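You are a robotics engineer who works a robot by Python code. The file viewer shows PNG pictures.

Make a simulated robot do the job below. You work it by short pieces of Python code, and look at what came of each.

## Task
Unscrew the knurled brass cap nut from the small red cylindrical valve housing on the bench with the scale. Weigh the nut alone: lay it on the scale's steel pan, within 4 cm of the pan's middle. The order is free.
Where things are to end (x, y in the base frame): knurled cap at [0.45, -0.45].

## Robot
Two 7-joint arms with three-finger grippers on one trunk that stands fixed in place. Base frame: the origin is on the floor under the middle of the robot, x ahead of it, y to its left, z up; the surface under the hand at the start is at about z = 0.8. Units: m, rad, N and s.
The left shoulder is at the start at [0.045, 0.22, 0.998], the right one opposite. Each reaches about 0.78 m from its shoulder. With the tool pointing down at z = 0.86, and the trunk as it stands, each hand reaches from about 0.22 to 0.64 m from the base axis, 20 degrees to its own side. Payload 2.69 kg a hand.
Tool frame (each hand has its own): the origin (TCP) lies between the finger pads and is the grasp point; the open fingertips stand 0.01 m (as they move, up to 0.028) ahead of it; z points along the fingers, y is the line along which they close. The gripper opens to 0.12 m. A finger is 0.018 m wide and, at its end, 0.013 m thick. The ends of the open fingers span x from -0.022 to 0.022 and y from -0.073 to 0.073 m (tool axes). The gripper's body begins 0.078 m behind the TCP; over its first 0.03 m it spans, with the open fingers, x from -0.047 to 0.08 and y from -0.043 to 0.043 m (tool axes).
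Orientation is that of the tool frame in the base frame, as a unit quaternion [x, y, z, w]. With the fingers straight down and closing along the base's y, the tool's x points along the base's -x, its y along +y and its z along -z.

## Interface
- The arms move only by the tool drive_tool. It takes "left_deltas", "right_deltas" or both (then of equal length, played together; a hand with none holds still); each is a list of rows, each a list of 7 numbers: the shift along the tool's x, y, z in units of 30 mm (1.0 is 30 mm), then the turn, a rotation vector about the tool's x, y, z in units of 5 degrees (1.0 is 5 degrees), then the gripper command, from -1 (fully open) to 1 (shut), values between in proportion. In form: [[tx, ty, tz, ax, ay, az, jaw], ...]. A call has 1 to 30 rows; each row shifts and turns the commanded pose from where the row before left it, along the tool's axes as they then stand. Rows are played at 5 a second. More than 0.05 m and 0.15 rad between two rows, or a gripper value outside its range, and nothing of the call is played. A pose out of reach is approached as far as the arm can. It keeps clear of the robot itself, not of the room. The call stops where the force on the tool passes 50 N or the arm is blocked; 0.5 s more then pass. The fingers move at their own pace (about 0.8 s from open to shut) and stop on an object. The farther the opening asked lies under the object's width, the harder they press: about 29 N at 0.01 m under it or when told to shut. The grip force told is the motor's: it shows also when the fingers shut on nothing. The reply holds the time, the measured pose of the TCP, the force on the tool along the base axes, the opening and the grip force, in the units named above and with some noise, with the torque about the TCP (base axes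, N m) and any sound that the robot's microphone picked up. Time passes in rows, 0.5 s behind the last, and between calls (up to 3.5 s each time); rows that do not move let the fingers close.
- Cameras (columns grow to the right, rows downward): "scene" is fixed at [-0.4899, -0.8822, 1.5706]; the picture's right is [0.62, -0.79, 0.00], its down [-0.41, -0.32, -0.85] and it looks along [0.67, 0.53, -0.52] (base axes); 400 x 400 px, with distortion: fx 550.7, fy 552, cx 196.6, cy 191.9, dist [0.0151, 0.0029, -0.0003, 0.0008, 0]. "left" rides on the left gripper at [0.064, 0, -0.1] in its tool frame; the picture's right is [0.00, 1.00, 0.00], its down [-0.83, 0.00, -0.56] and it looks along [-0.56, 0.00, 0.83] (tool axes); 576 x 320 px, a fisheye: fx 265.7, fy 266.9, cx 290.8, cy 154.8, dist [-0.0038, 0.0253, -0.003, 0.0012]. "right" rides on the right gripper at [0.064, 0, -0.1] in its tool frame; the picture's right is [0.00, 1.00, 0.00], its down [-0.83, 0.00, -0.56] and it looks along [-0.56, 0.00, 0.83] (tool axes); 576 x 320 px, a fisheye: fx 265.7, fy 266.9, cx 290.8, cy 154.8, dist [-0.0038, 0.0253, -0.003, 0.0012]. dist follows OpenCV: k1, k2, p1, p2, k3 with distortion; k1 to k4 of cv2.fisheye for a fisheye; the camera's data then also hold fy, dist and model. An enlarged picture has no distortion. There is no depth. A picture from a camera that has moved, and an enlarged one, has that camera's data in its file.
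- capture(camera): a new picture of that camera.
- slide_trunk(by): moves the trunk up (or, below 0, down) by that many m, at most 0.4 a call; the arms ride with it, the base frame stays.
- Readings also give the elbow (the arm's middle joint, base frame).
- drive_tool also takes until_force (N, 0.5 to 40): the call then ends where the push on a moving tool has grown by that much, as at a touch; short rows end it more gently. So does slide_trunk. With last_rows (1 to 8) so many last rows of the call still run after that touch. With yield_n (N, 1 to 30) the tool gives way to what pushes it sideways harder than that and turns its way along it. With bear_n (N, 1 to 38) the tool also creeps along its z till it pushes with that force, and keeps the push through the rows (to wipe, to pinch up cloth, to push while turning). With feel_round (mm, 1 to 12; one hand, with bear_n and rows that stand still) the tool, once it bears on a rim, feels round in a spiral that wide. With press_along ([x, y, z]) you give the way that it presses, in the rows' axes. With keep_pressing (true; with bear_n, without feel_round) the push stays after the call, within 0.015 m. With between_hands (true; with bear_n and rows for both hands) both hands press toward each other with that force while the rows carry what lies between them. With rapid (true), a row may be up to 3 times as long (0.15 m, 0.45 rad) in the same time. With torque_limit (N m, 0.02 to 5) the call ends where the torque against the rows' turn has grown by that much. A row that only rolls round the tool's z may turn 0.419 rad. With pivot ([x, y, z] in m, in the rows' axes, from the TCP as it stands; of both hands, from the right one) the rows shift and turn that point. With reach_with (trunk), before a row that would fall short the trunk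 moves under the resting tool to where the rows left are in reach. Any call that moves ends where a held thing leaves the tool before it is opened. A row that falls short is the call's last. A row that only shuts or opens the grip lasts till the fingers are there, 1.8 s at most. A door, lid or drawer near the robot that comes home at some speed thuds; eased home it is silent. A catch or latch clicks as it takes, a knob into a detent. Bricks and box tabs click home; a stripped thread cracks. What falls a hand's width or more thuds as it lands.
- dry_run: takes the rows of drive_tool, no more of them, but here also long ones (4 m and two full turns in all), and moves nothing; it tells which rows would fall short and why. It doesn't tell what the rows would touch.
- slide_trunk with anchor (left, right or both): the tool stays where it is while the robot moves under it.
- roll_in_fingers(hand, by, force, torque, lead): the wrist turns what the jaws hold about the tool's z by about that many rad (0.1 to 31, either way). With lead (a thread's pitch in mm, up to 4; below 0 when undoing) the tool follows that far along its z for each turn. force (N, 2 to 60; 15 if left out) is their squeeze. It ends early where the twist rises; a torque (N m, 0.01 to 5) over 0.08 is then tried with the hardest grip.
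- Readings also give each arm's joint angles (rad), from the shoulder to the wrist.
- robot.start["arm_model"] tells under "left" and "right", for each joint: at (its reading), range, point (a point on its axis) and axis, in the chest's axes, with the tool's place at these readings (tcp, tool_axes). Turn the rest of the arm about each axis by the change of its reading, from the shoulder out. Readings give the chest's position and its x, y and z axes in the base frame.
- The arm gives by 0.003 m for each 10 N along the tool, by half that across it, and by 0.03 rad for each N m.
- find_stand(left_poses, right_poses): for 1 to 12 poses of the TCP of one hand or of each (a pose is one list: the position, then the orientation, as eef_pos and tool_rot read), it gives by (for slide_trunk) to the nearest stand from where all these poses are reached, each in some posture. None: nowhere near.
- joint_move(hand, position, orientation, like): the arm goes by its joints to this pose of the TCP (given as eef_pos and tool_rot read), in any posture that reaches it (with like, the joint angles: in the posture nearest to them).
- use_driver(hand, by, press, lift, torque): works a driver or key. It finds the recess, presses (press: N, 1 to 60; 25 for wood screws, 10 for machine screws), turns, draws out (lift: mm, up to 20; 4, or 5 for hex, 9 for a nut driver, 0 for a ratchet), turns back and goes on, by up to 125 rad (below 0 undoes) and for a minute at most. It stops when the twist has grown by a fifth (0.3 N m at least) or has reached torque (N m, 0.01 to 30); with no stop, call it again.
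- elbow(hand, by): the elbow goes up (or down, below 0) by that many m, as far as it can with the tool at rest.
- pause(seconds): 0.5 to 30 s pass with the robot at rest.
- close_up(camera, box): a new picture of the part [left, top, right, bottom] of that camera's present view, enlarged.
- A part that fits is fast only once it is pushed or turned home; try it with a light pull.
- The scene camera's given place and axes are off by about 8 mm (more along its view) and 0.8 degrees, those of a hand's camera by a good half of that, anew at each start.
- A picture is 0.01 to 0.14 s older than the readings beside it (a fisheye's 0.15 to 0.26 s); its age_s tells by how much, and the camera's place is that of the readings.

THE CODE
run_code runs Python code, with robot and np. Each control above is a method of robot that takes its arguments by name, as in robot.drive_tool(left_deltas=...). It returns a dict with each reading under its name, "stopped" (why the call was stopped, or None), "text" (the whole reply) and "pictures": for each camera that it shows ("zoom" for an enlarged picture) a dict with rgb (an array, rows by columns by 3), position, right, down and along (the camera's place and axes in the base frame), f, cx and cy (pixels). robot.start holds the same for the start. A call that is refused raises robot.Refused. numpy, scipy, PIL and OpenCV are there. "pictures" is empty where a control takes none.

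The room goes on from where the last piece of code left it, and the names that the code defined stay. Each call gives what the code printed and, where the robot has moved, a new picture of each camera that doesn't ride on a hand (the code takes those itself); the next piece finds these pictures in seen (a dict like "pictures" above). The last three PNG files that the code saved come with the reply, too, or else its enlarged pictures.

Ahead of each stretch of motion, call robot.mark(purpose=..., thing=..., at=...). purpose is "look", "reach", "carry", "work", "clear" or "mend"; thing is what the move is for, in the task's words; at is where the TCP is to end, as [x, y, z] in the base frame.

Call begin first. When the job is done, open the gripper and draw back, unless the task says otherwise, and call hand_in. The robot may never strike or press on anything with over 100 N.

Request:
begin()

```text
The code runs in /workdir/runs/start0.
clock: 0.0
left_eef_pos: [0.2774, -0.0422, 1.1561]
left_tool_rot: [0.0, 1.0, -0.001, 0.002]
left_wrist_force: [0.5, -0.4, 0.2]
left_torque: [0.0, 0.02, 0.0]
left_finger_gap: 0.1196
left_gripper_force: 0.0
left_joint angles: [2.96, -0.037, 1.639, 1.037, -0.665, -2.011, 1.33]
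left_elbow: [0.2074, 0.1793, 1.24]
right_eef_pos: [0.3551, -0.4368, 1.068]
right_tool_rot: [0.0, 1.0, 0.0, 0.001]
right_wrist_force: [0.4, 0.6, -0.5]
right_torque: [0.0, -0.05, 0.0]
right_finger_gap: 0.12
right_gripper_force: 0.0
right_joint angles: [2.96, -0.126, -1.229, 1.33, 0.597, -1.679, -1.082]
right_elbow: [0.2169, -0.2102, 1.2352]
trunk travel left (down, up): [-0.367, 0.071]
chest position: [0.0269, 0.0007, 1.0056]
chest axes: [[0.9179, 0.0, -0.3969], [0.0, 1.0, 0.0], [0.3969, 0.0, 0.9179]]
at 0 s; pictures: scene
```

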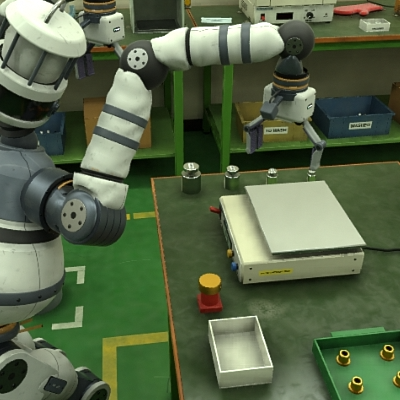

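```python
from PIL import Image
import json
print({k:v for k,v in robot.start.items() if k not in('pictures','text')})
def save(p,name,s=1):
    im=Image.fromarray(np.asarray(p['rgb']).astype('uint8'))
    if s!=1: im=im.resize((int(im.width*s),int(im.height*s)),Image.LANCZOS)
    im.save(name)
P0={}
for c in ['scene','left','right']:
    r=robot.capture(camera=c)
    p=r['pictures'][c];P0[c]=p
    print(c,{k:v for k,v in p.items() if k!='rgb'})
    save(p,c+'.png',2)
```

```text
{'stopped': None, 'clock': 0.0, 'left_eef_pos': [0.2774, -0.0422, 1.1561], 'left_tool_rot': [0.0, 1.0, -0.001, 0.002], 'left_wrist_force': [0.5, -0.4, 0.2], 'left_torque': [0.0, 0.02, 0.0], 'left_finger_gap': 0.1196, 'left_gripper_force': 0.0, 'left_joint angles': [2.96, -0.037, 1.639, 1.037, -0.665, -2.011, 1.33], 'left_elbow': [0.2074, 0.1793, 1.24], 'right_eef_pos': [0.3551, -0.4368, 1.068], 'right_tool_rot': [0.0, 1.0, 0.0, 0.001], 'right_wrist_force': [0.4, 0.6, -0.5], 'right_torque': [0.0, -0.05, 0.0], 'right_finger_gap': 0.12, 'right_gripper_force': 0.0, 'right_joint angles': [2.96, -0.126, -1.229, 1.33, 0.597, -1.679, -1.082], 'right_elbow': [0.2169, -0.2102, 1.2352], 'trunk travel left (down, up)': [-0.367, 0.071], 'chest position': [0.0269, 0.0007, 1.0056], 'chest axes': [[0.9179, 0.0, -0.3969], [0.0, 1.0, 0.0], [0.3969, 0.0, 0.9179]], 'arm_model': {'left': {'at': [2.96008, -0.03683, 1.63921, 1.0376, -0.66514, -2.0101, 1.32942], 'range': [[-1.15192, 2.96706], [-0.40143, 2.56563], [-2.56563, 2.56563], [0.03491, 2.51327], [-2.86234, 2.86234], [-2.00713, 2.00713], [-3.00197, 3.00197]], 'point': [[0.02, 0.1542, 0.0], [0.02, 0.2202, 0.0], [0.0358, 0.217, 0.0859], [0.0705, 0.1813, 0.2855], [0.0783, 0.1192, 0.3511], [0.0835, -0.0411, 0.4386], [0.1054, -0.0413, 0.3882]], 'axis': [[0.0, -1.0,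 0.0], [-0.9836, 0.0, 0.1806], [-0.1805, 0.0369, -0.9829], [0.9808, -0.0684, -0.1827], [-0.0281, 0.8773, -0.4791], [-0.8908, -0.2394, -0.3861], [-0.3985, 0.0034, 0.9172]], 'slides': [False, False, False, False, False, False, False], 'tcp': [0.1713, -0.0419, 0.2365], 'tool_axes': [[-0.9172, -0.0005, -0.3985], [0.0009, 1.0, -0.0033], [0.3985, -0.0034, -0.9172]]}, 'right': {'at': [2.96008, -0.12479, -1.22819, 1.33029, 0.59708, -1.67918, -1.0821], 'range': [[-1.15192, 2.96706], [-0.40143, 2.56563], [-2.56563, 2.56563], [0.03491, 2.51327], [-2.86234, 2.86234], [-2.00713, 2.00713], [-3.00197, 3.00197]], 'point': [[0.02, -0.1542, 0.0], [0.02, -0.2202, 0.0], [0.0357, -0.2094, 0.0853], [0.0821, -0.2104, 0.2857], [0.1177, -0.2762, 0.3368], [0.1879, -0.4367, 0.389], [0.2098, -0.4368, 0.3385]], 'axis': [[0.0, -1.0, 0.0], [0.9836, 0.0, -0.1806], [0.1792, 0.1245, 0.9759], [0.9189, 0.3333, -0.2112], [0.3841, -0.878, 0.2856], [-0.8106, -0.4688, -0.3509], [0.3978, -0.0012, -0.9175]], 'slides': [False, False, False, False, False, False, False], 'tcp': [0.2756, -0.437, 0.1868], 'tool_axes': [[-0.9175, 0.0008, -0.3978], [0.0012, 1.0, -0.0008], [0.3978, -0.0012, -0.9175]]}}}
scene {'position': array([-0.4899, -0.8822,  1.5706]), 'right': array([ 0.6157, -0.788 ,  0.    ]), 'down': array([-0.4102, -0.3205, -0.8538]), 'along': array([ 0.6728,  0.5257, -0.5205]), 'f': 550.7, 'cx': 196.6, 'cy': 191.9, 'fy': 552.0, 'dist': array([ 0.0151,  0.0029, -0.0003,  0.0008,  0.    ]), 'model': 'radial', 'age_s': 0.052}
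left {'position': array([ 0.214 , -0.0424,  1.2549]), 'right': array([ 0.0041,  1.    , -0.0035]), 'down': array([ 0.8301, -0.0014,  0.5575]), 'along': array([ 0.5575, -0.0052, -0.8301]), 'f': 265.7, 'cx': 290.8, 'cy': 154.8, 'fy': 266.9, 'dist': array([-0.0038,  0.0253, -0.003 ,  0.0012]), 'model': 'fisheye', 'age_s': 0.233}
right {'position': array([ 0.2887, -0.4368,  1.1676]), 'right': array([-0.0039,  1.    , -0.0011]), 'down': array([0.8319, 0.0039, 0.555 ]), 'along': array([ 0.555 ,  0.0012, -0.8319]), 'f': 265.7, 'cx': 290.8, 'cy': 154.8, 'fy': 266.9, 'dist': array([-0.0038,  0.0253, -0.003 ,  0.0012]), 'model': 'fisheye', 'age_s': 0.217}
at 0 s; pictures: scene.png, left.png, right.png
```

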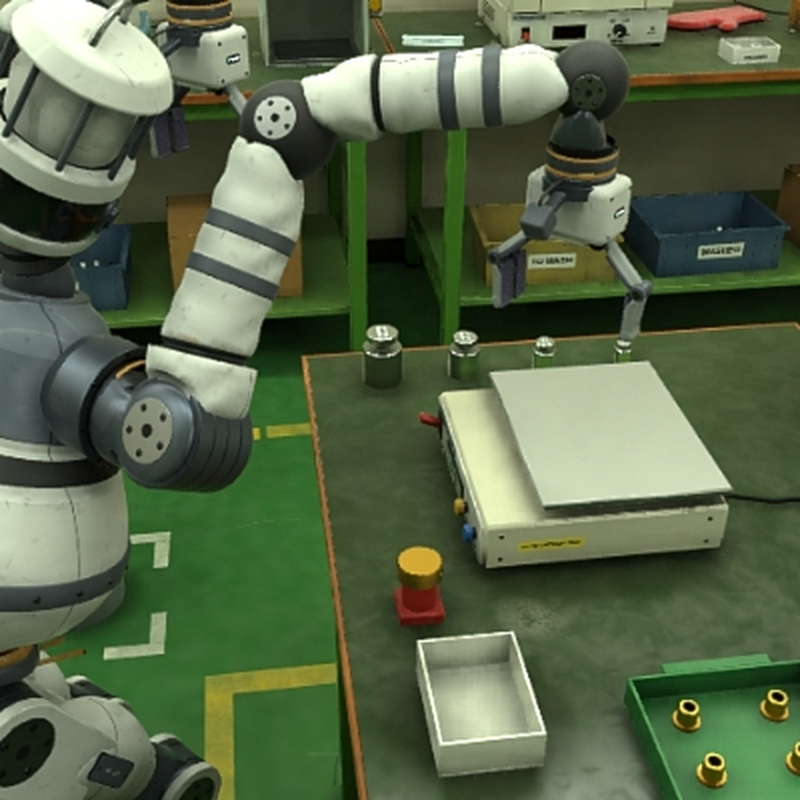

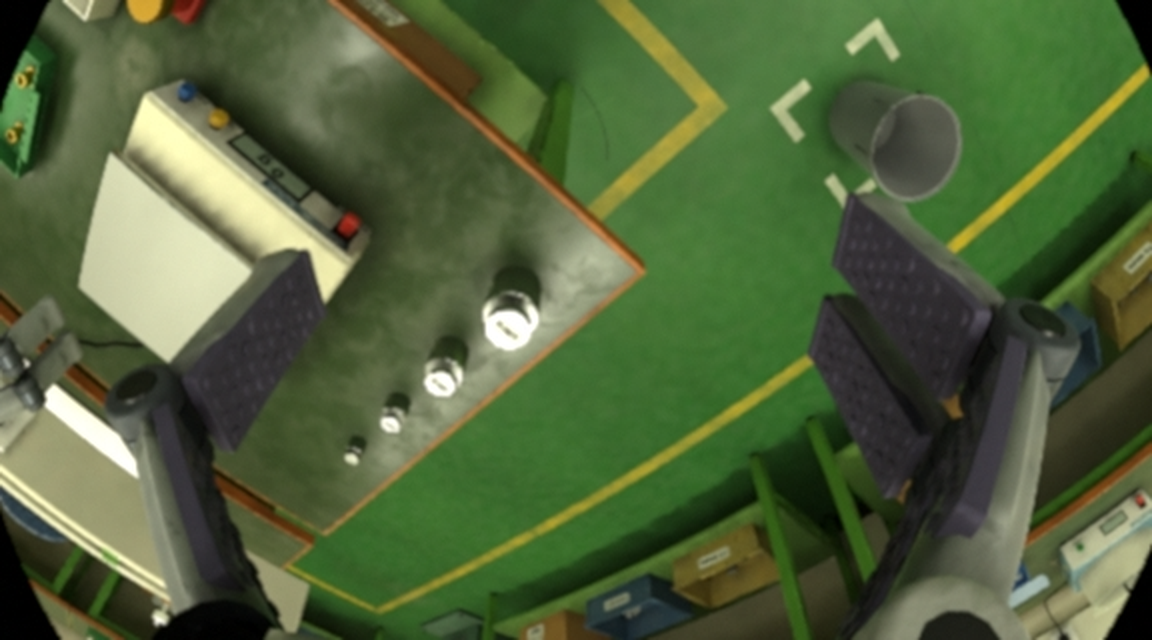

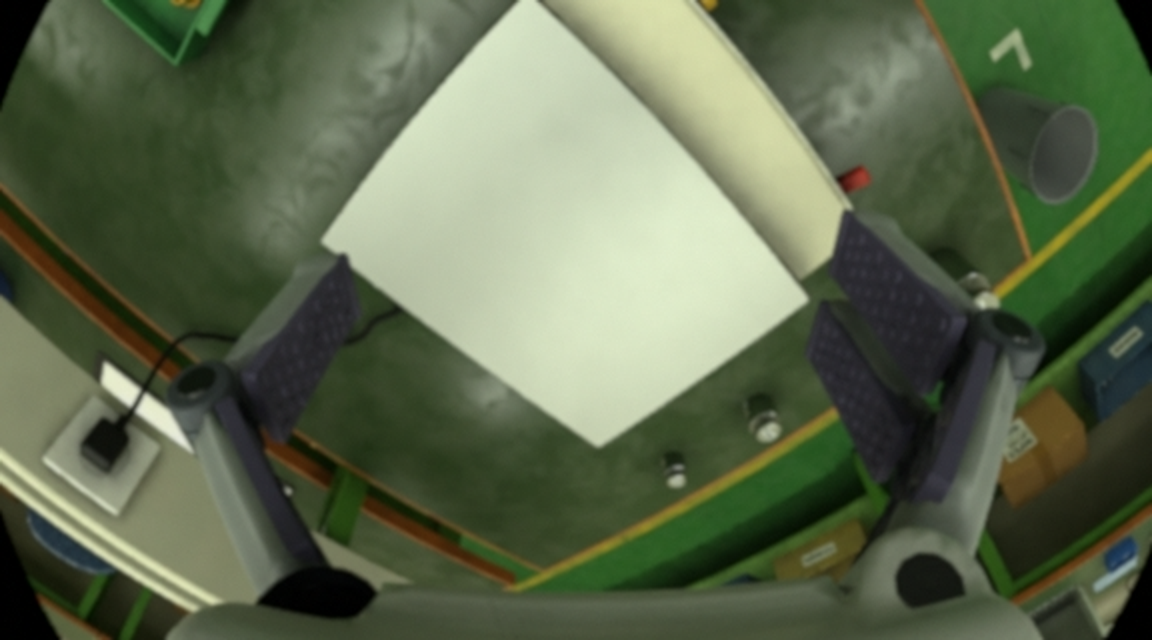

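```python
Z={}
r=robot.close_up(camera='scene',box=[175,260,245,330]);Z['s']=r['pictures']['zoom'];save(Z['s'],'z1.png',2)
print({k:v for k,v in Z['s'].items() if k!='rgb'},Z['s']['rgb'].shape)
r=robot.close_up(camera='left',box=[40,0,130,50]);Z['l']=r['pictures']['zoom'];save(Z['l'],'z2.png',2)
print({k:v for k,v in Z['l'].items() if k!='rgb'},Z['l']['rgb'].shape)
r=robot.close_up(camera='scene',box=[190,140,390,340]);Z['s2']=r['pictures']['zoom'];save(Z['s2'],'z3.png',2)
print({k:v for k,v in Z['s2'].items() if k!='rgb'},Z['s2']['rgb'].shape)
```

```text
{'position': array([-0.4899, -0.8822,  1.5706]), 'right': array([ 0.6157, -0.788 ,  0.    ]), 'down': array([-0.4102, -0.3205, -0.8538]), 'along': array([ 0.6728,  0.5257, -0.5205]), 'f': 3149.8, 'cx': 123.5, 'cy': -388.1, 'age_s': 0.052} (400, 400, 3)
{'position': array([ 0.214 , -0.0424,  1.2549]), 'right': array([ 0.0041,  1.    , -0.0035]), 'down': array([ 0.8301, -0.0014,  0.5575]), 'along': array([ 0.5575, -0.0052, -0.8301]), 'f': 673.7, 'cx': 1069.9, 'cy': 776.9, 'age_s': 0.233} (576, 576, 3)
{'position': array([-0.4899, -0.8822,  1.5706]), 'right': array([ 0.6157, -0.788 ,  0.    ]), 'down': array([-0.4102, -0.3205, -0.8538]), 'along': array([ 0.6728,  0.5257, -0.5205]), 'f': 1103.9, 'cx': 13.2, 'cy': 103.9, 'age_s': 0.052} (400, 400, 3)
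at 0 s; pictures: z1.png, z2.png, z3.png
```

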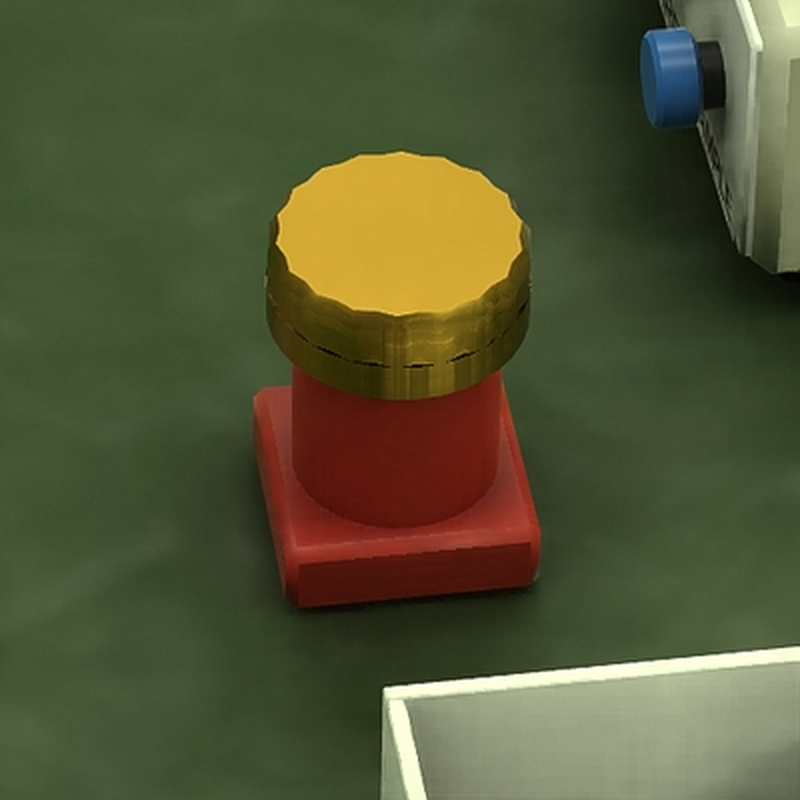

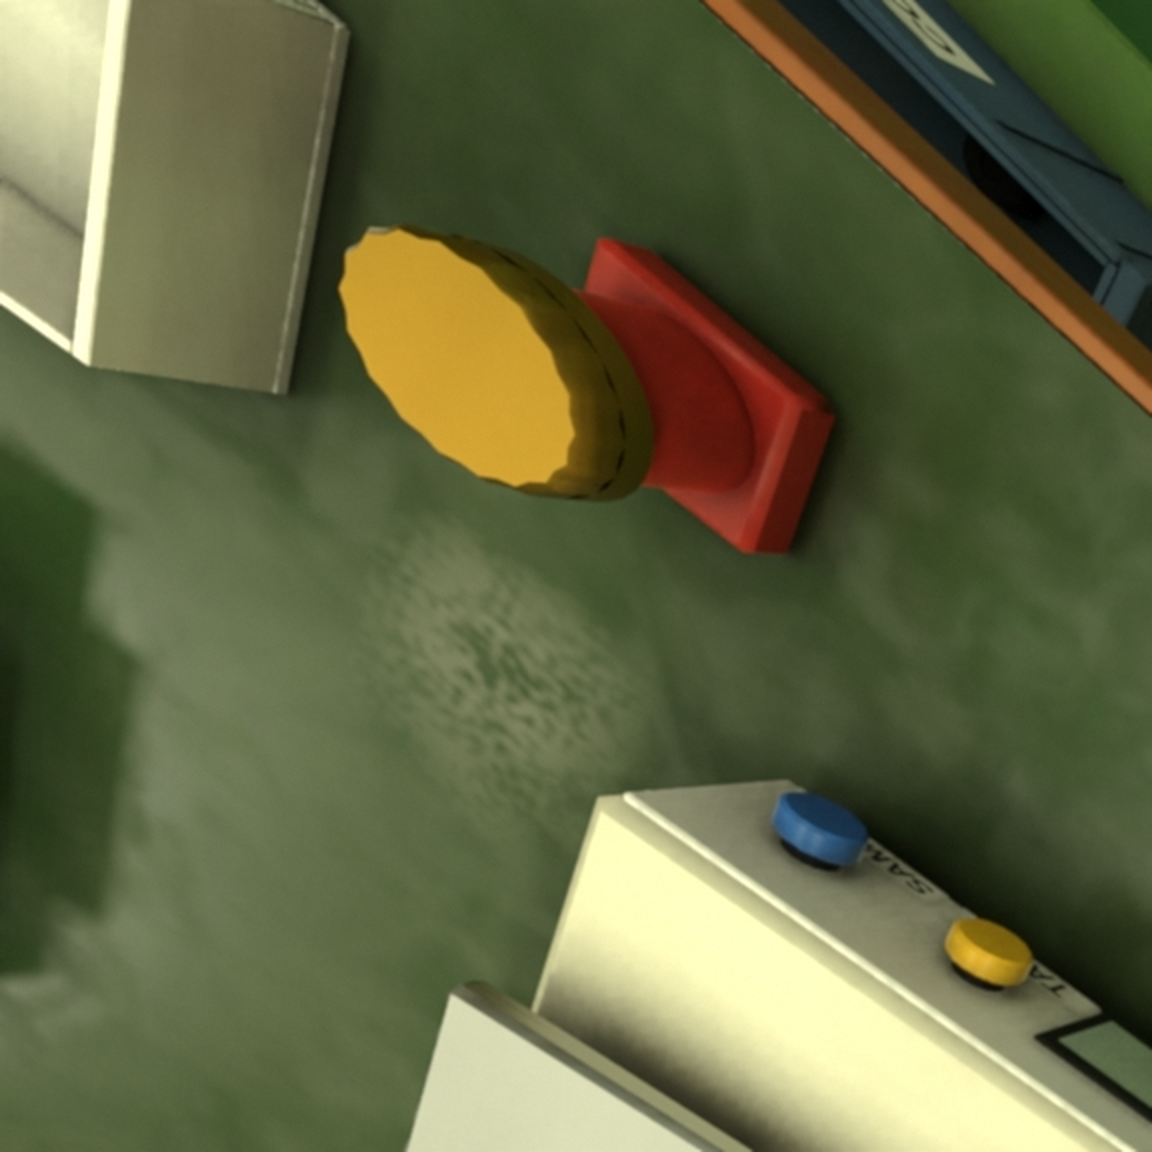

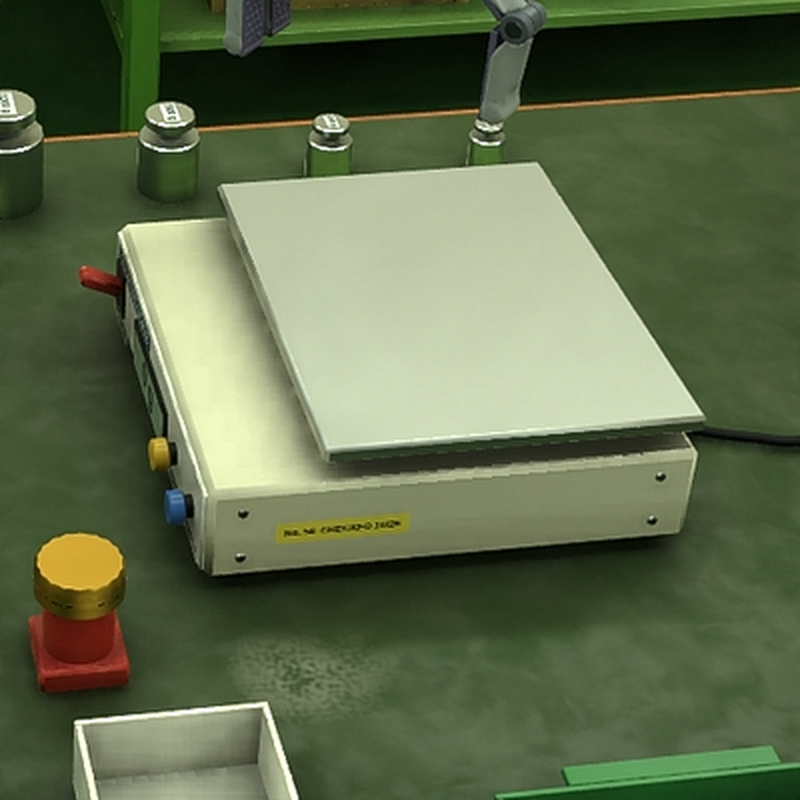

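```python
import cv2
from scipy.spatial.transform import Rotation as R
def ray(p,u,v):
    f=p['f'];fy=p.get('fy',f)
    K=np.array([[f,0,p['cx']],[0,fy,p['cy']],[0,0,1.]])
    pt=np.array([[[u,v]]],float)
    if p.get('model')=='fisheye':
        x,y=cv2.fisheye.undistortPoints(pt,K,np.array(p['dist'],float))[0,0]
    elif p.get('model')=='radial':
        x,y=cv2.undistortPoints(pt,K,np.array(p['dist'],float))[0,0]
    else: x,y=(u-p['cx'])/f,(v-p['cy'])/fy
    d=x*np.array(p['right'])+y*np.array(p['down'])+np.array(p['along'])
    return np.array(p['position'],float),d/np.linalg.norm(d)
def proj(p,X):
    d=np.array(X,float)-np.array(p['position']);c=np.array([d@p['right'],d@p['down'],d@p['along']])
    f=p['f'];fy=p.get('fy',f)
    K=np.array([[f,0,p['cx']],[0,fy,p['cy']],[0,0,1.]])
    if p.get('model')=='fisheye':
        return cv2.fisheye.projectPoints(c.reshape(1,1,3),np.zeros(3),np.zeros(3),K,np.array(p['dist'],float))[0].ravel()
    if p.get('model')=='radial':
        return cv2.projectPoints(c.reshape(1,1,3),np.zeros(3),np.zeros(3),K,np.array(p['dist'],float))[0].ravel()
    return np.array([f*c[0]/c[2]+p['cx'],fy*c[1]/c[2]+p['cy']])
def tri(*rs):
    A=np.zeros((3,3));b=np.zeros(3)
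    for o,d in rs:
        M=np.eye(3)-np.outer(d,d);A+=M;b+=M@o
    X=np.linalg.solve(A,b)
    return X.round(4),[round(float(np.linalg.norm(np.cross(X-o,d))),4) for o,d in rs]
def atz(r,z):
    o,d=r;return (o+d*(z-o[2])/d[2]).round(4)
def r2(p,u,v,s=2): return ray(p,(u+.5)/s-.5,(v+.5)/s-.5)
print('cap top',tri(r2(Z['s'],400,234),r2(Z['l'],460,358)))
print('foot corner top (scene far-left)',tri(r2(Z['s'],256,392),r2(Z['l'],810,408)))
print('foot corner near-left',tri(r2(Z['s'],293,552),r2(Z['l'],600,240)))
print('blue knob',tri(r2(Z['s'],655,80),r2(Z['l'],825,820)))
print('pan near corner',tri(r2(Z['s2'],328,450),r2(Z['l'],455,988)))
print('pan corners')
print(tri(r2(Z['s2'],219,186),r2(P0['right'],808,298)))
print(tri(r2(Z['s2'],538,163),r2(P0['right'],598,447),r2(P0['left'],170,362)))
print(tri(r2(Z['s2'],705,419),r2(P0['right'],321,242),r2(P0['left'],79,285)))
print('scale foot',tri(r2(Z['s'],745,255),r2(Z['l'],790,781)))
print('box',tri(r2(Z['s'],386,690),r2(Z['l'],130,-50)))
print('bench corner',tri(r2(P0['scene'],303,357),r2(P0['left'],645,270)))
for z in (0.8,0.81): print([atz(r2(Z['s'],*q),z) for q in [(297,607),(535,586)]])
```

```text
cap top (array([ 0.163 , -0.4017,  0.8777]), [0.0024, 0.0024])
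foot corner top (scene far-left) (array([ 0.1647, -0.3709,  0.8253]), [0.0015, 0.0015])
foot corner near-left (array([ 0.1351, -0.4016,  0.8275]), [0.0017, 0.0017])
blue knob (array([ 0.2513, -0.3943,  0.8507]), [0.0015, 0.0015])
pan near corner (array([ 0.2838, -0.4641,  0.9007]), [0.0022, 0.0022])
pan corners
(array([ 0.4473, -0.2965,  0.9141]), [0.0043, 0.0043])
(array([ 0.5003, -0.4432,  0.9587]), [0.0172, 0.0223, 0.0231])
(array([ 0.4198, -0.599 ,  0.9007]), [0.0044, 0.0038, 0.002])
scale foot (array([ 0.2442, -0.4192,  0.8275]), [0.0019, 0.0019])
box (array([ 0.0975, -0.4484,  0.8528]), [0.0023, 0.0023])
bench corner (array([0.4586, 0.0146, 0.8223]), [0.0009, 0.0009])
[array([ 0.1497, -0.3933,  0.8   ]), array([ 0.1792, -0.4227,  0.8   ])]
[array([ 0.1414, -0.3996,  0.81  ]), array([ 0.1706, -0.4286,  0.81  ])]
at 0 s; pictures: none, as the robot has not moved
```

```python
print(tri(r2(Z['s2'],538,163),r2(P0['right'],598,447)))
for z in (0.895,0.9,0.905):
    c=np.array([atz(r2(Z['s2'],*q),z) for q in [(219,186),(538,163),(705,419),(328,450)]]);print(z,c.tolist(),c.mean(0))
    c=np.array([atz(r2(P0['right'],*q),z) for q in [(808,298),(598,447),(321,242),(530,-6)]]);print(z,c.tolist(),c.mean(0))
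last=robot.start
def pose(h,r=None):
    r=r or last
    return np.array(r[h+'_eef_pos'],float),R.from_quat(r[h+'_tool_rot'])
DOWN=R.from_quat([0,1,0,0])
def yawR(deg): return R.from_euler('z',deg,degrees=True)*DOWN
def jaw(gap): return float(np.clip(1-2*gap/0.12,-1,1))
def rows_from(p,Rr,pts):
    rows=[]
    for q,Q,j in pts:
        d=Rr.inv().apply(np.array(q)-p)/0.03
        w=(Rr.inv()*Q).as_rotvec()/np.radians(5)
        rows.append([float(x) for x in (*d,*w,j)]);p=np.array(q);Rr=Q
    return rows
def ease(n):
    t=np.arange(1,n+1)/n;return t*t*(3-2*t)
def line(p,Rr,q,Q,j0,j1,n):
    w=(Rr.inv()*Q).as_rotvec()
    return [(p+(np.array(q)-p)*s,Rr*R.from_rotvec(w*s),j0+(j1-j0)*s) for s in ease(n)]
p,Rr=pose('right')
for y in (-60,-30,0,30,60):
    pts=line(p,Rr,[0.163,-0.402,0.95],yawR(y),-1,jaw(.075),10)+[([0.163,-0.402,0.875],yawR(y),jaw(.075))]
    print(y,robot.dry_run(right_deltas=rows_from(p,Rr,pts))['text'])
# could the left hand hold the housing, if it is needed?
def Rax(zd,yd):
    z=np.array(zd,float);z/=np.linalg.norm(z);y=np.array(yd,float);y-=z*(y@z);y/=np.linalg.norm(y)
    return R.from_matrix(np.c_[np.cross(y,z),y,z])
for az in (-90,-110,-135):
  for pit in (15,30):
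    for s in (1,-1):
        a=np.radians(az);b=np.radians(pit)
        Q=Rax([np.cos(a)*np.cos(b),np.sin(a)*np.cos(b),-np.sin(b)],s*np.array([-np.sin(a),np.cos(a),0]))
        print(az,pit,'cam up' if Q.apply([1,0,0])[2]>0 else 'cam down',robot.find_stand(left_poses=[[0.163,-0.402,0.84,*Q.as_quat()]])['text'])
```

```text
(array([ 0.5777, -0.4263,  0.9152]), [0.0035, 0.0035])
0.895 [[0.4743, -0.2746, 0.895], [0.6166, -0.4123, 0.895], [0.4335, -0.5982, 0.895], [0.2934, -0.4606, 0.895]] [ 0.45445  -0.436425  0.895   ]
0.895 [[0.4605, -0.2905, 0.895], [0.5958, -0.4238, 0.895], [0.4209, -0.598, 0.895], [0.2876, -0.4623, 0.895]] [ 0.4412  -0.44365  0.895  ]
0.9 [[0.4671, -0.2791, 0.9], [0.6084, -0.4158, 0.9], [0.4266, -0.6003, 0.9], [0.2876, -0.4637, 0.9]] [ 0.447425 -0.439725  0.9     ]
0.9 [[0.4574, -0.2932, 0.9], [0.5901, -0.424, 0.9], [0.4185, -0.595, 0.9], [0.2876, -0.4619, 0.9]] [ 0.4384   -0.443525  0.9     ]
0.905 [[0.46, -0.2836, 0.905], [0.6002, -0.4192, 0.905], [0.4198, -0.6024, 0.905], [0.2818, -0.4668, 0.905]] [ 0.44045 -0.443    0.905  ]
0.905 [[0.4542, -0.2959, 0.905], [0.5845, -0.4242, 0.905], [0.4161, -0.5921, 0.905], [0.2876, -0.4614, 0.905]] [ 0.4356 -0.4434  0.905 ]
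-60 every row is in reach
-30 every row is in reach
0 every row is in reach
30 every row is in reach
60 every row is in reach
-90 15 cam down by: None
-90 15 cam up by: None
-90 30 cam down by: None
-90 30 cam up by: None
-110 15 cam down by: None
-110 15 cam up by: None
-110 30 cam down by: None
-110 30 cam up by: None
-135 15 cam down by: None
-135 15 cam up by: None
-135 30 cam down by: None
-135 30 cam up by: None
at 0 s; pictures: scene
```

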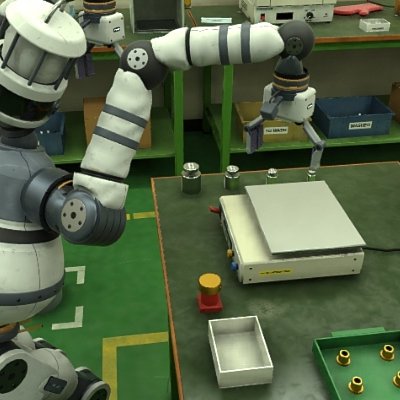

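```python
p,Rr=pose('right')
tgt=[0.162,-0.402,0.935]
robot.mark(purpose='reach',thing='knurled brass cap nut',at=[0.162,-0.402,0.877])
pts=line(p,Rr,tgt,yawR(-45),-1,jaw(.075),12)
last=robot.drive_tool(right_deltas=rows_from(p,Rr,pts));print(last['text'])
r=robot.capture(camera='right');P1=r['pictures']['right'];save(P1,'a.png',2)
u,v=proj(P1,[0.163,-0.402,0.865]);print(u,v)
r=robot.close_up(camera='right',box=[int(u-70),max(0,int(v-70)),int(u+70),int(v+70)]);Z['r1']=r['pictures']['zoom'];save(Z['r1'],'b.png',2)
print({k:v for k,v in Z['r1'].items() if k!='rgb'})
r=robot.close_up(camera='scene',box=[150,210,270,330]);Z['s3']=r['pictures']['zoom'];save(Z['s3'],'c.png',2)
```

```text
clock: 2.9
left_eef_pos: [0.2772, -0.0423, 1.1563]
left_tool_rot: [0.0, 1.0, -0.001, 0.002]
left_wrist_force: [-0.5, -0.4, 0.5]
left_torque: [0.0, 0.0, 0.0]
left_finger_gap: 0.1196
left_gripper_force: 0.1
left_joint angles: [2.962, -0.037, 1.639, 1.037, -0.665, -2.011, 1.33]
left_elbow: [0.2074, 0.1793, 1.24]
right_eef_pos: [0.1615, -0.4014, 0.9358]
right_tool_rot: [0.383, 0.924, 0.002, 0.0]
right_wrist_force: [-1.0, -0.7, 0.1]
right_torque: [0.0, -0.01, 0.01]
right_finger_gap: 0.0752
right_gripper_force: 0.1
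right_joint angles: [2.894, -0.353, -1.595, 2.358, 0.693, -1.246, -1.073]
right_elbow: [0.2171, -0.1453, 1.2219]
right joints allow a turn about the tool's z of: [0.0, 0.0]
trunk travel left (down, up): [-0.367, 0.071]
chest position: [0.0268, 0.0006, 1.0054]
chest axes: [[0.9177, 0.0, -0.3973], [0.0, 1.0, 0.0001], [0.3973, -0.0001, 0.9177]]
293.4911732312218 98.7732141521135
{'position': array([ 0.1124, -0.3555,  1.0365]), 'right': array([0.7045, 0.7097, 0.0046]), 'down': array([ 0.5876, -0.5869,  0.557 ]), 'along': array([ 0.3979, -0.3897, -0.8305]), 'f': 984.7, 'cx': 278.4, 'cy': 523.0, 'age_s': 0.198}
at 3 s; pictures: scene, a.png, b.png, c.png
```

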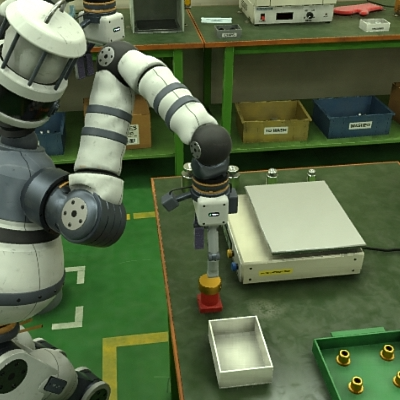

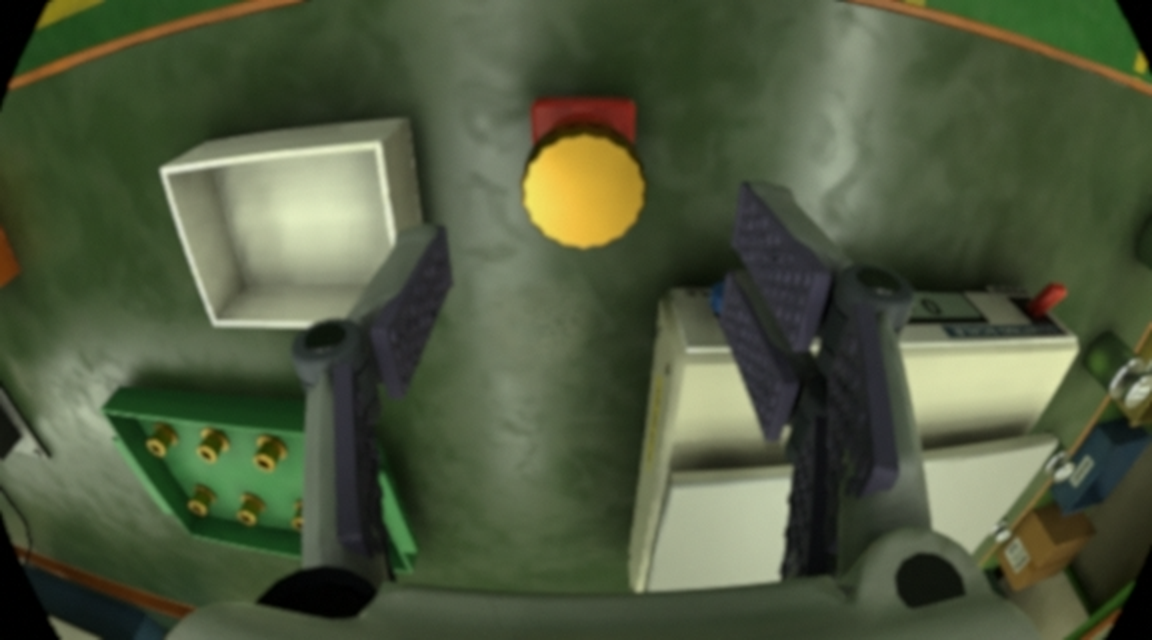

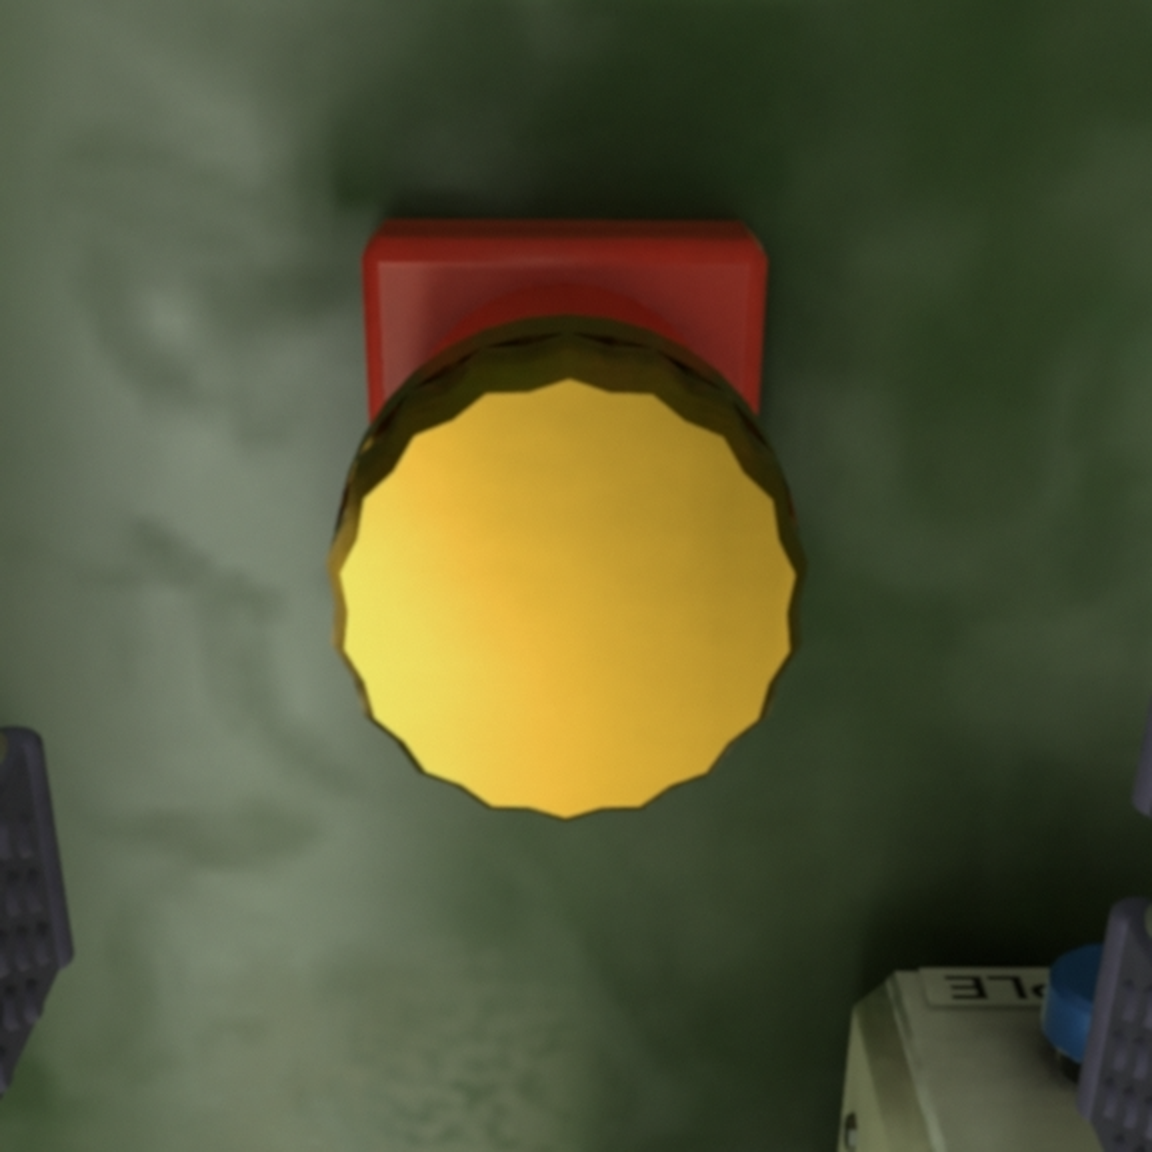

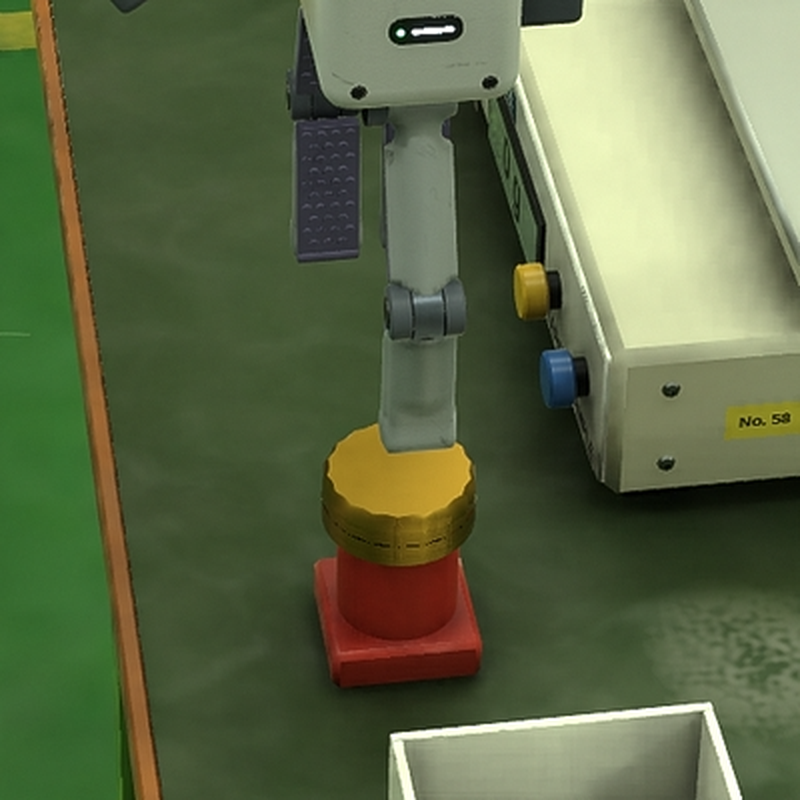

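```python
pk=[(570,379),(654,394),(724,436),(773,499),(796,574),(791,650),(759,719),(708,773),(641,807),(566,818),(492,806),(425,771),(373,717),(344,648),(340,572),(364,497),(414,435),(486,393)]
def circ(P):
    A=np.c_[2*P[:,:2],np.ones(len(P))];s=np.linalg.lstsq(A,(P[:,:2]**2).sum(1),rcond=None)[0];return s[:2].round(4),round(2*np.sqrt(s[2]+s[0]**2+s[1]**2),4)
for z in (0.87,0.875,0.88,0.885):
    print(z,circ(np.array([atz(r2(Z['r1'],*q),z) for q in pk])), 'scene dia',np.linalg.norm(atz(r2(Z['s'],276,238),z)-atz(r2(Z['s'],524,230),z)),atz(r2(Z['s'],400,234),z))
r=robot.close_up(camera='right',box=[170,60,430,230]);Z['rf']=r['pictures']['zoom'];save(Z['rf'],'a.png',2)
print({k:v for k,v in Z['rf'].items() if k!='rgb'})
r=robot.close_up(camera='scene',box=[175,222,245,292]);Z['sf']=r['pictures']['zoom'];save(Z['sf'],'b.png',2)
p,Rr=pose('right')
for y in (45,-135):
    pts=[([0.162,-0.402,0.88],yawR(-45),jaw(.075))]+line(np.array([0.162,-0.402,0.88]),yawR(-45),[0.162,-0.402,0.88],yawR(y),jaw(.075),jaw(.075),8)
    print(y,robot.dry_run(right_deltas=rows_from(p,Rr,pts))['text'])
```

```text
0.87 (array([ 0.1599, -0.4003]), np.float64(0.0407)) scene dia 0.04197618372363071 [ 0.173 -0.397  0.87 ]
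0.875 (array([ 0.1585, -0.399 ]), np.float64(0.0395)) scene dia 0.04175943007273929 [ 0.1683 -0.4005  0.875 ]
0.88 (array([ 0.1571, -0.3976]), np.float64(0.0383)) scene dia 0.04147734321289154 [ 0.1635 -0.4039  0.88  ]
0.885 (array([ 0.1557, -0.3963]), np.float64(0.0371)) scene dia 0.041130037685370525 [ 0.1588 -0.4074  0.885 ]
{'position': array([ 0.1124, -0.3555,  1.0365]), 'right': array([0.7045, 0.7097, 0.0046]), 'down': array([ 0.5876, -0.5869,  0.557 ]), 'along': array([ 0.3979, -0.3897, -0.8305]), 'f': 515.6, 'cx': 263.6, 'cy': 311.2, 'age_s': 0.198}
45 every row is in reach
-135 every row is in reach
at 3 s; pictures: scene, a.png, b.png
```

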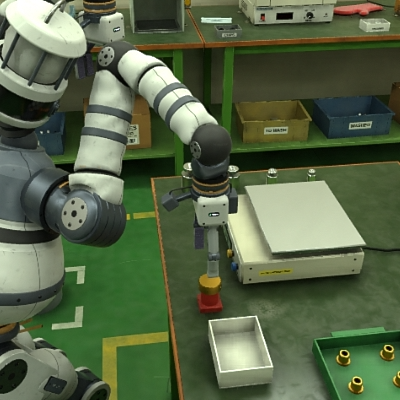

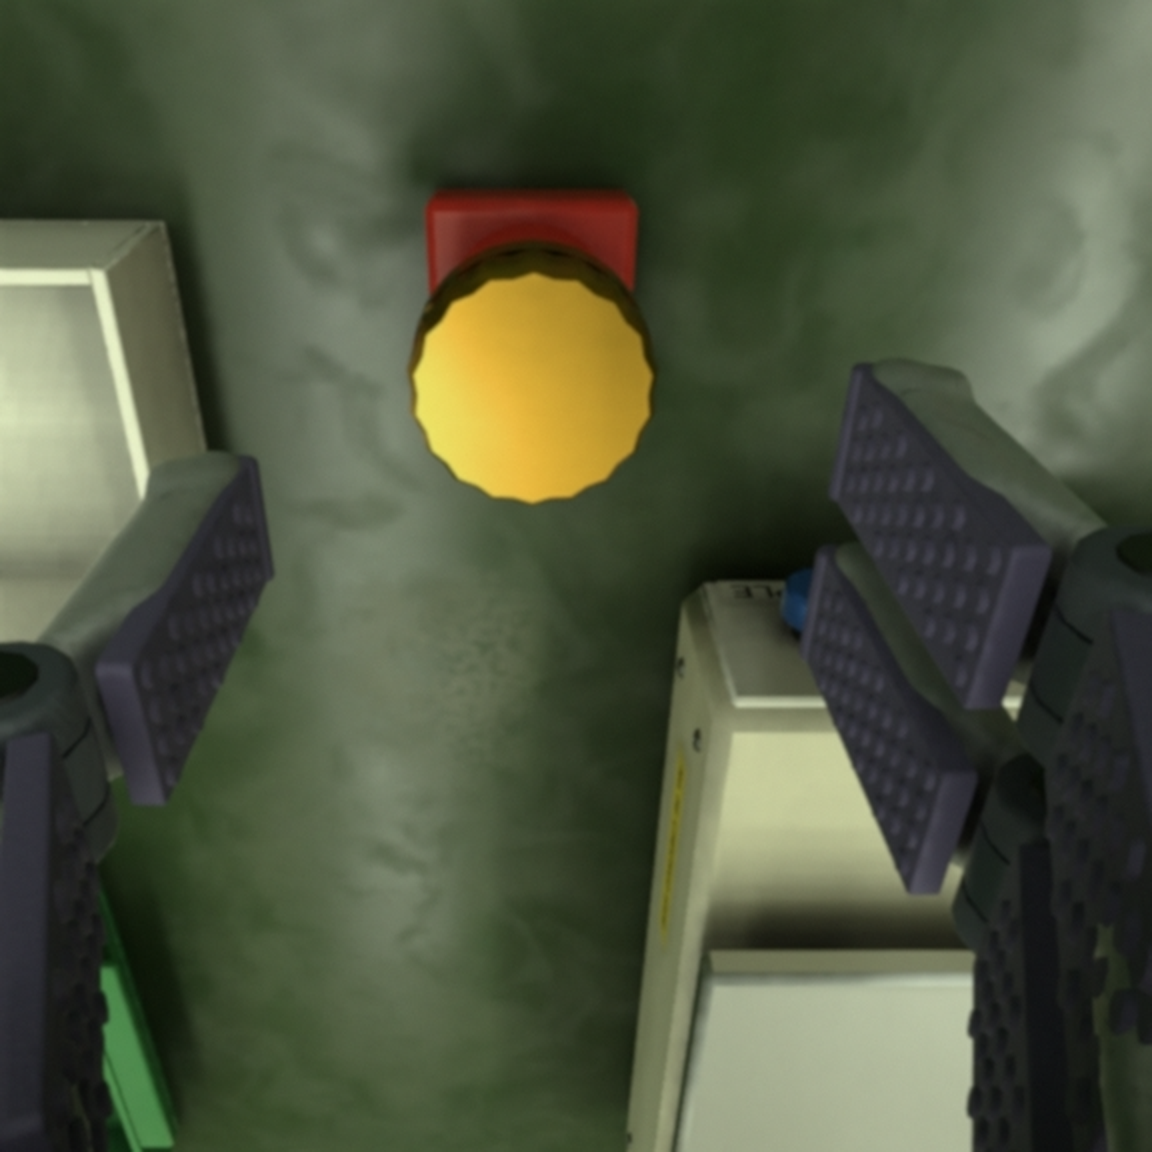

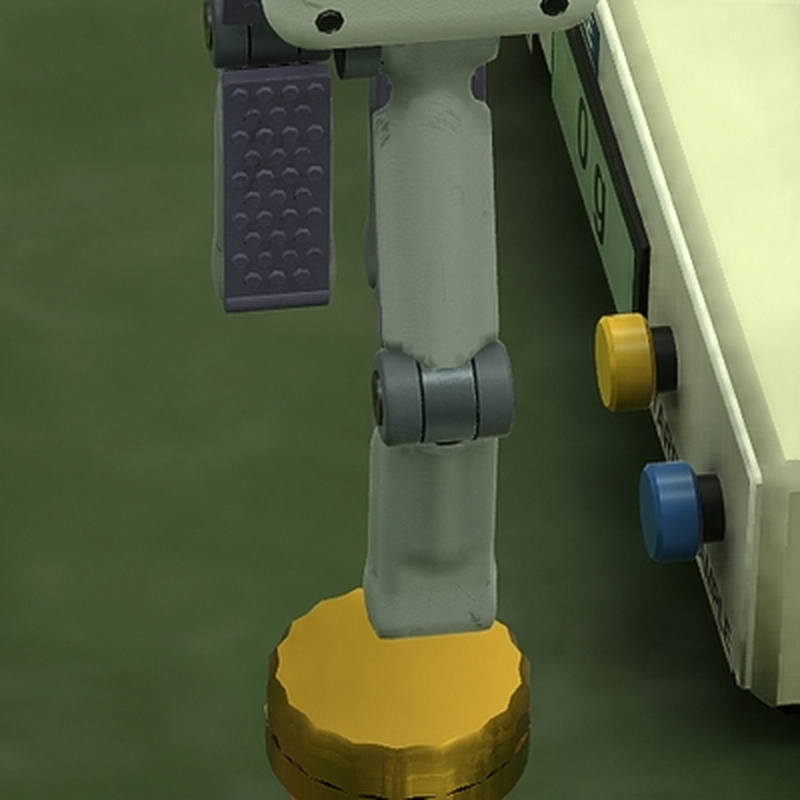

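```python
from scipy.optimize import least_squares
p1,R1=pose('right');p0,R0=pose('right',robot.start);g=0.0752/2
def adj(P,dp,dw):
    Q=dict(P);M=R.from_rotvec(dw);Q['position']=np.array(P['position'])+dp
    for k in('right','down','along'):Q[k]=M.apply(P[k])
    return Q
def px(q):return (np.array(q,float)+.5)/2-.5
def res(x):
    hp,hw,sp,sw,lp,lw=x[:18].reshape(6,3);zt,zr,w,o,gg,gr=x[18:24];C=x[24:27];D=x[27];pts=x[28:].reshape(-1,3)
    H=lambda P,Rr=R1:adj(P,Rr.apply(hp),Rr.apply(hw));S=lambda P:adj(P,sp,sw);L=lambda P:adj(P,lp,lw)
    T=lambda v:p1+R1.apply(v)
    e=[]
    for v,q in [((w,-gg,zt),(256,460)),((-w,-gg,zt),(273,574)),((w,-gr,zr),(131,668)),((-w,-gr,zr),(165,801)),
      ((o+w,gg,zt),(854,368)),((o-w,gg,zt),(832,497)),((o+w,gr,zr),(1016,548)),((o-w,gr,zr),(968,705)),
      ((-o+w,gg,zt),(818,550)),((-o-w,gg,zt),(803,652)),((-o+w,gr,zr),(943,773)),((-o-w,gr,zr),(908,890))]:
        e+=list((proj(H(Z['rf']),T(v))-px(q))/1.5)
    for v,q in [((o+w,gg,zt),(226,311)),((o-w,gg,zt),(329,304)),((o+w,gr,zr),(224,80)),((o-w,gr,zr),(330,73))]:
        e+=list((proj(S(Z['sf']),T(v))-px(q))/2.5)
    for q in pk:
        o_,d_=r2(H(Z['r1']),*q);X=o_+d_*(C[2]-o_[2])/d_[2];e.append((np.linalg.norm(X[:2]-C[:2])-D/2)/0.0004)
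    e+=list((proj(S(Z['s']),C)-px((400,233)))/1.5);e+=list((proj(L(Z['l']),C)-px((462,360)))/3)
    rt=np.array(Z['s']['right']);e.append(((proj(S(Z['s']),C+rt*D/2)-proj(S(Z['s']),C-rt*D/2))[0]-124)/1.)
    obs=[[(S(Z['s2']),(219,186)),(H(P0['right'],R0),(808,298))],
         [(S(Z['s2']),(538,163)),(H(P0['right'],R0),(598,447))],
         [(S(Z['s2']),(705,419)),(H(P0['right'],R0),(321,242)),(L(P0['left']),(79,285))],
         [(S(Z['s2']),(328,450)),(L(Z['l']),(455,988)),(H(Z['rf']),(707,977))]]
    for X,ob in zip(pts,obs):
        for P,q in ob:e+=list((proj(P,X)-px(q))/2)
    e+=list(hp/.003)+list(hw/.006)+list(sp/.007)+list(sw/.01)+list(lp/.003)+list(lw/.006)+[(gg-g)/.0007,(gr-g)/.001]
    return np.array(e)
x0=np.r_[np.zeros(18),0.02,-0.025,0.009,0.013,g,g,0.16,-0.4,0.875,0.04,.45,-.29,.9,.59,-.42,.9,.42,-.6,.9,.285,-.46,.9]
s=least_squares(res,x0,x_scale=0.01);x=s.x;sd=np.sqrt(np.diag(np.linalg.inv(s.jac.T@s.jac)))
np.set_printoptions(suppress=True,precision=4,linewidth=150)
print(s.cost);print(x[:18].reshape(6,3));print(x[18:24]);print('cap',x[24:28],sd[24:28]);print(x[28:].reshape(-1,3),x[28:].reshape(-1,3).mean(0));CAL=x
Sc=lambda P:adj(P,CAL[6:9],CAL[9:12])
C=x[24:27]
# heights on the cap's near side, and the foot
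dn=np.array(Z['s']['position'])-C;dn[2]=0;dn/=np.linalg.norm(dn)
for rad,q in [(0.0215,(400,366)),(0.0215,(400,400)),(0.0172,(396,527)),(0.0215,(400,598))]:
    o_,d_=r2(Sc(Z['s']),*q);t=((C+dn*rad-o_)@dn)/(d_@dn);print(q,o_+t*d_)
```

```text
11.339472906360172
[[-0.0017 -0.0013 -0.0024]
 [-0.002   0.0002 -0.0027]
 [-0.0065 -0.0001 -0.0018]
 [ 0.0023  0.0077 -0.0087]
 [ 0.0003  0.0008 -0.0021]
 [ 0.0053  0.0011  0.0024]]
[ 0.0192 -0.0257  0.0086  0.0129  0.0375  0.0394]
cap [ 0.162  -0.4033  0.8676  0.0419] [0.0005 0.0004 0.003  0.0003]
[[ 0.468  -0.2831  0.8871]
 [ 0.6053 -0.4226  0.8887]
 [ 0.4261 -0.6046  0.8865]
 [ 0.284  -0.4674  0.8886]] [ 0.4458 -0.4444  0.8877]
(400, 366) [ 0.1449 -0.4164  0.8575]
(400, 400) [ 0.1449 -0.4164  0.85  ]
(396, 527) [ 0.1481 -0.4135  0.8174]
(400, 598) [ 0.1451 -0.4167  0.8052]
at 3 s; pictures: none, as the robot has not moved
```

```python
robot.mark(purpose='reach',thing='knurled brass cap nut',at=[0.162,-0.4033,0.876])
pc,Rc=np.array(tgt),yawR(-45)
p,Rr=pose('right')
pts=line(p,Rr,[0.162,-0.4033,0.876],yawR(-45),jaw(.075),jaw(.058),6)
last=robot.drive_tool(right_deltas=rows_from(p,Rr,pts));print(last['text'])
r=robot.close_up(camera='right',box=[200,70,390,240]);Z['r2']=r['pictures']['zoom'];save(Z['r2'],'a.png',2)
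r=robot.close_up(camera='scene',box=[170,245,250,325]);Z['s4']=r['pictures']['zoom'];save(Z['s4'],'b.png',2)
p2,R2=pose('right')
Hc=lambda P,Rr:adj(P,Rr.apply(CAL[:3]),Rr.apply(CAL[3:6]))
for d in ([0,0,0],[.02095,0,0],[-.02095,0,0],[0,.02095,0],[0,-.02095,0]):print(d,(proj(Hc(Z['r2'],R2),C+R2.apply(d))+.5)*2-.5)
```

```text
clock: 4.4
left_eef_pos: [0.2775, -0.0424, 1.1561]
left_tool_rot: [0.0, 1.0, -0.001, 0.002]
left_wrist_force: [-0.5, 0.0, -0.4]
left_torque: [-0.01, 0.0, -0.03]
left_finger_gap: 0.1196
left_gripper_force: 0.0
left_joint angles: [2.964, -0.038, 1.641, 1.033, -0.665, -2.012, 1.328]
left_elbow: [0.2074, 0.1793, 1.24]
right_eef_pos: [0.1587, -0.4051, 0.8752]
right_tool_rot: [0.385, 0.923, -0.001, 0.0]
right_wrist_force: [0.2, 0.6, 0.4]
right_torque: [0.01, -0.02, 0.0]
right_finger_gap: 0.0587
right_gripper_force: 0.0
right_joint angles: [2.819, -0.258, -1.487, 2.471, 0.89, -1.068, -1.208]
right_elbow: [0.2393, -0.1713, 1.2107]
right joints allow a turn about the tool's z of: [4.712, -1.92]
trunk travel left (down, up): [-0.367, 0.071]
chest position: [0.0274, -0.0009, 1.0057]
chest axes: [[0.9171, 0.0, -0.3987], [0.0, 1.0, 0.0001], [0.3987, -0.0001, 0.9171]]
[0, 0, 0] [595.4508 480.5963]
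[0.02095, 0, 0] [603.0129 247.7784]
[-0.02095, 0, 0] [589.1535 674.4709]
[0, 0.02095, 0] [839.1876 482.5749]
[0, -0.02095, 0] [351.1069 478.6127]
at 4 s; pictures: scene, a.png, b.png
```

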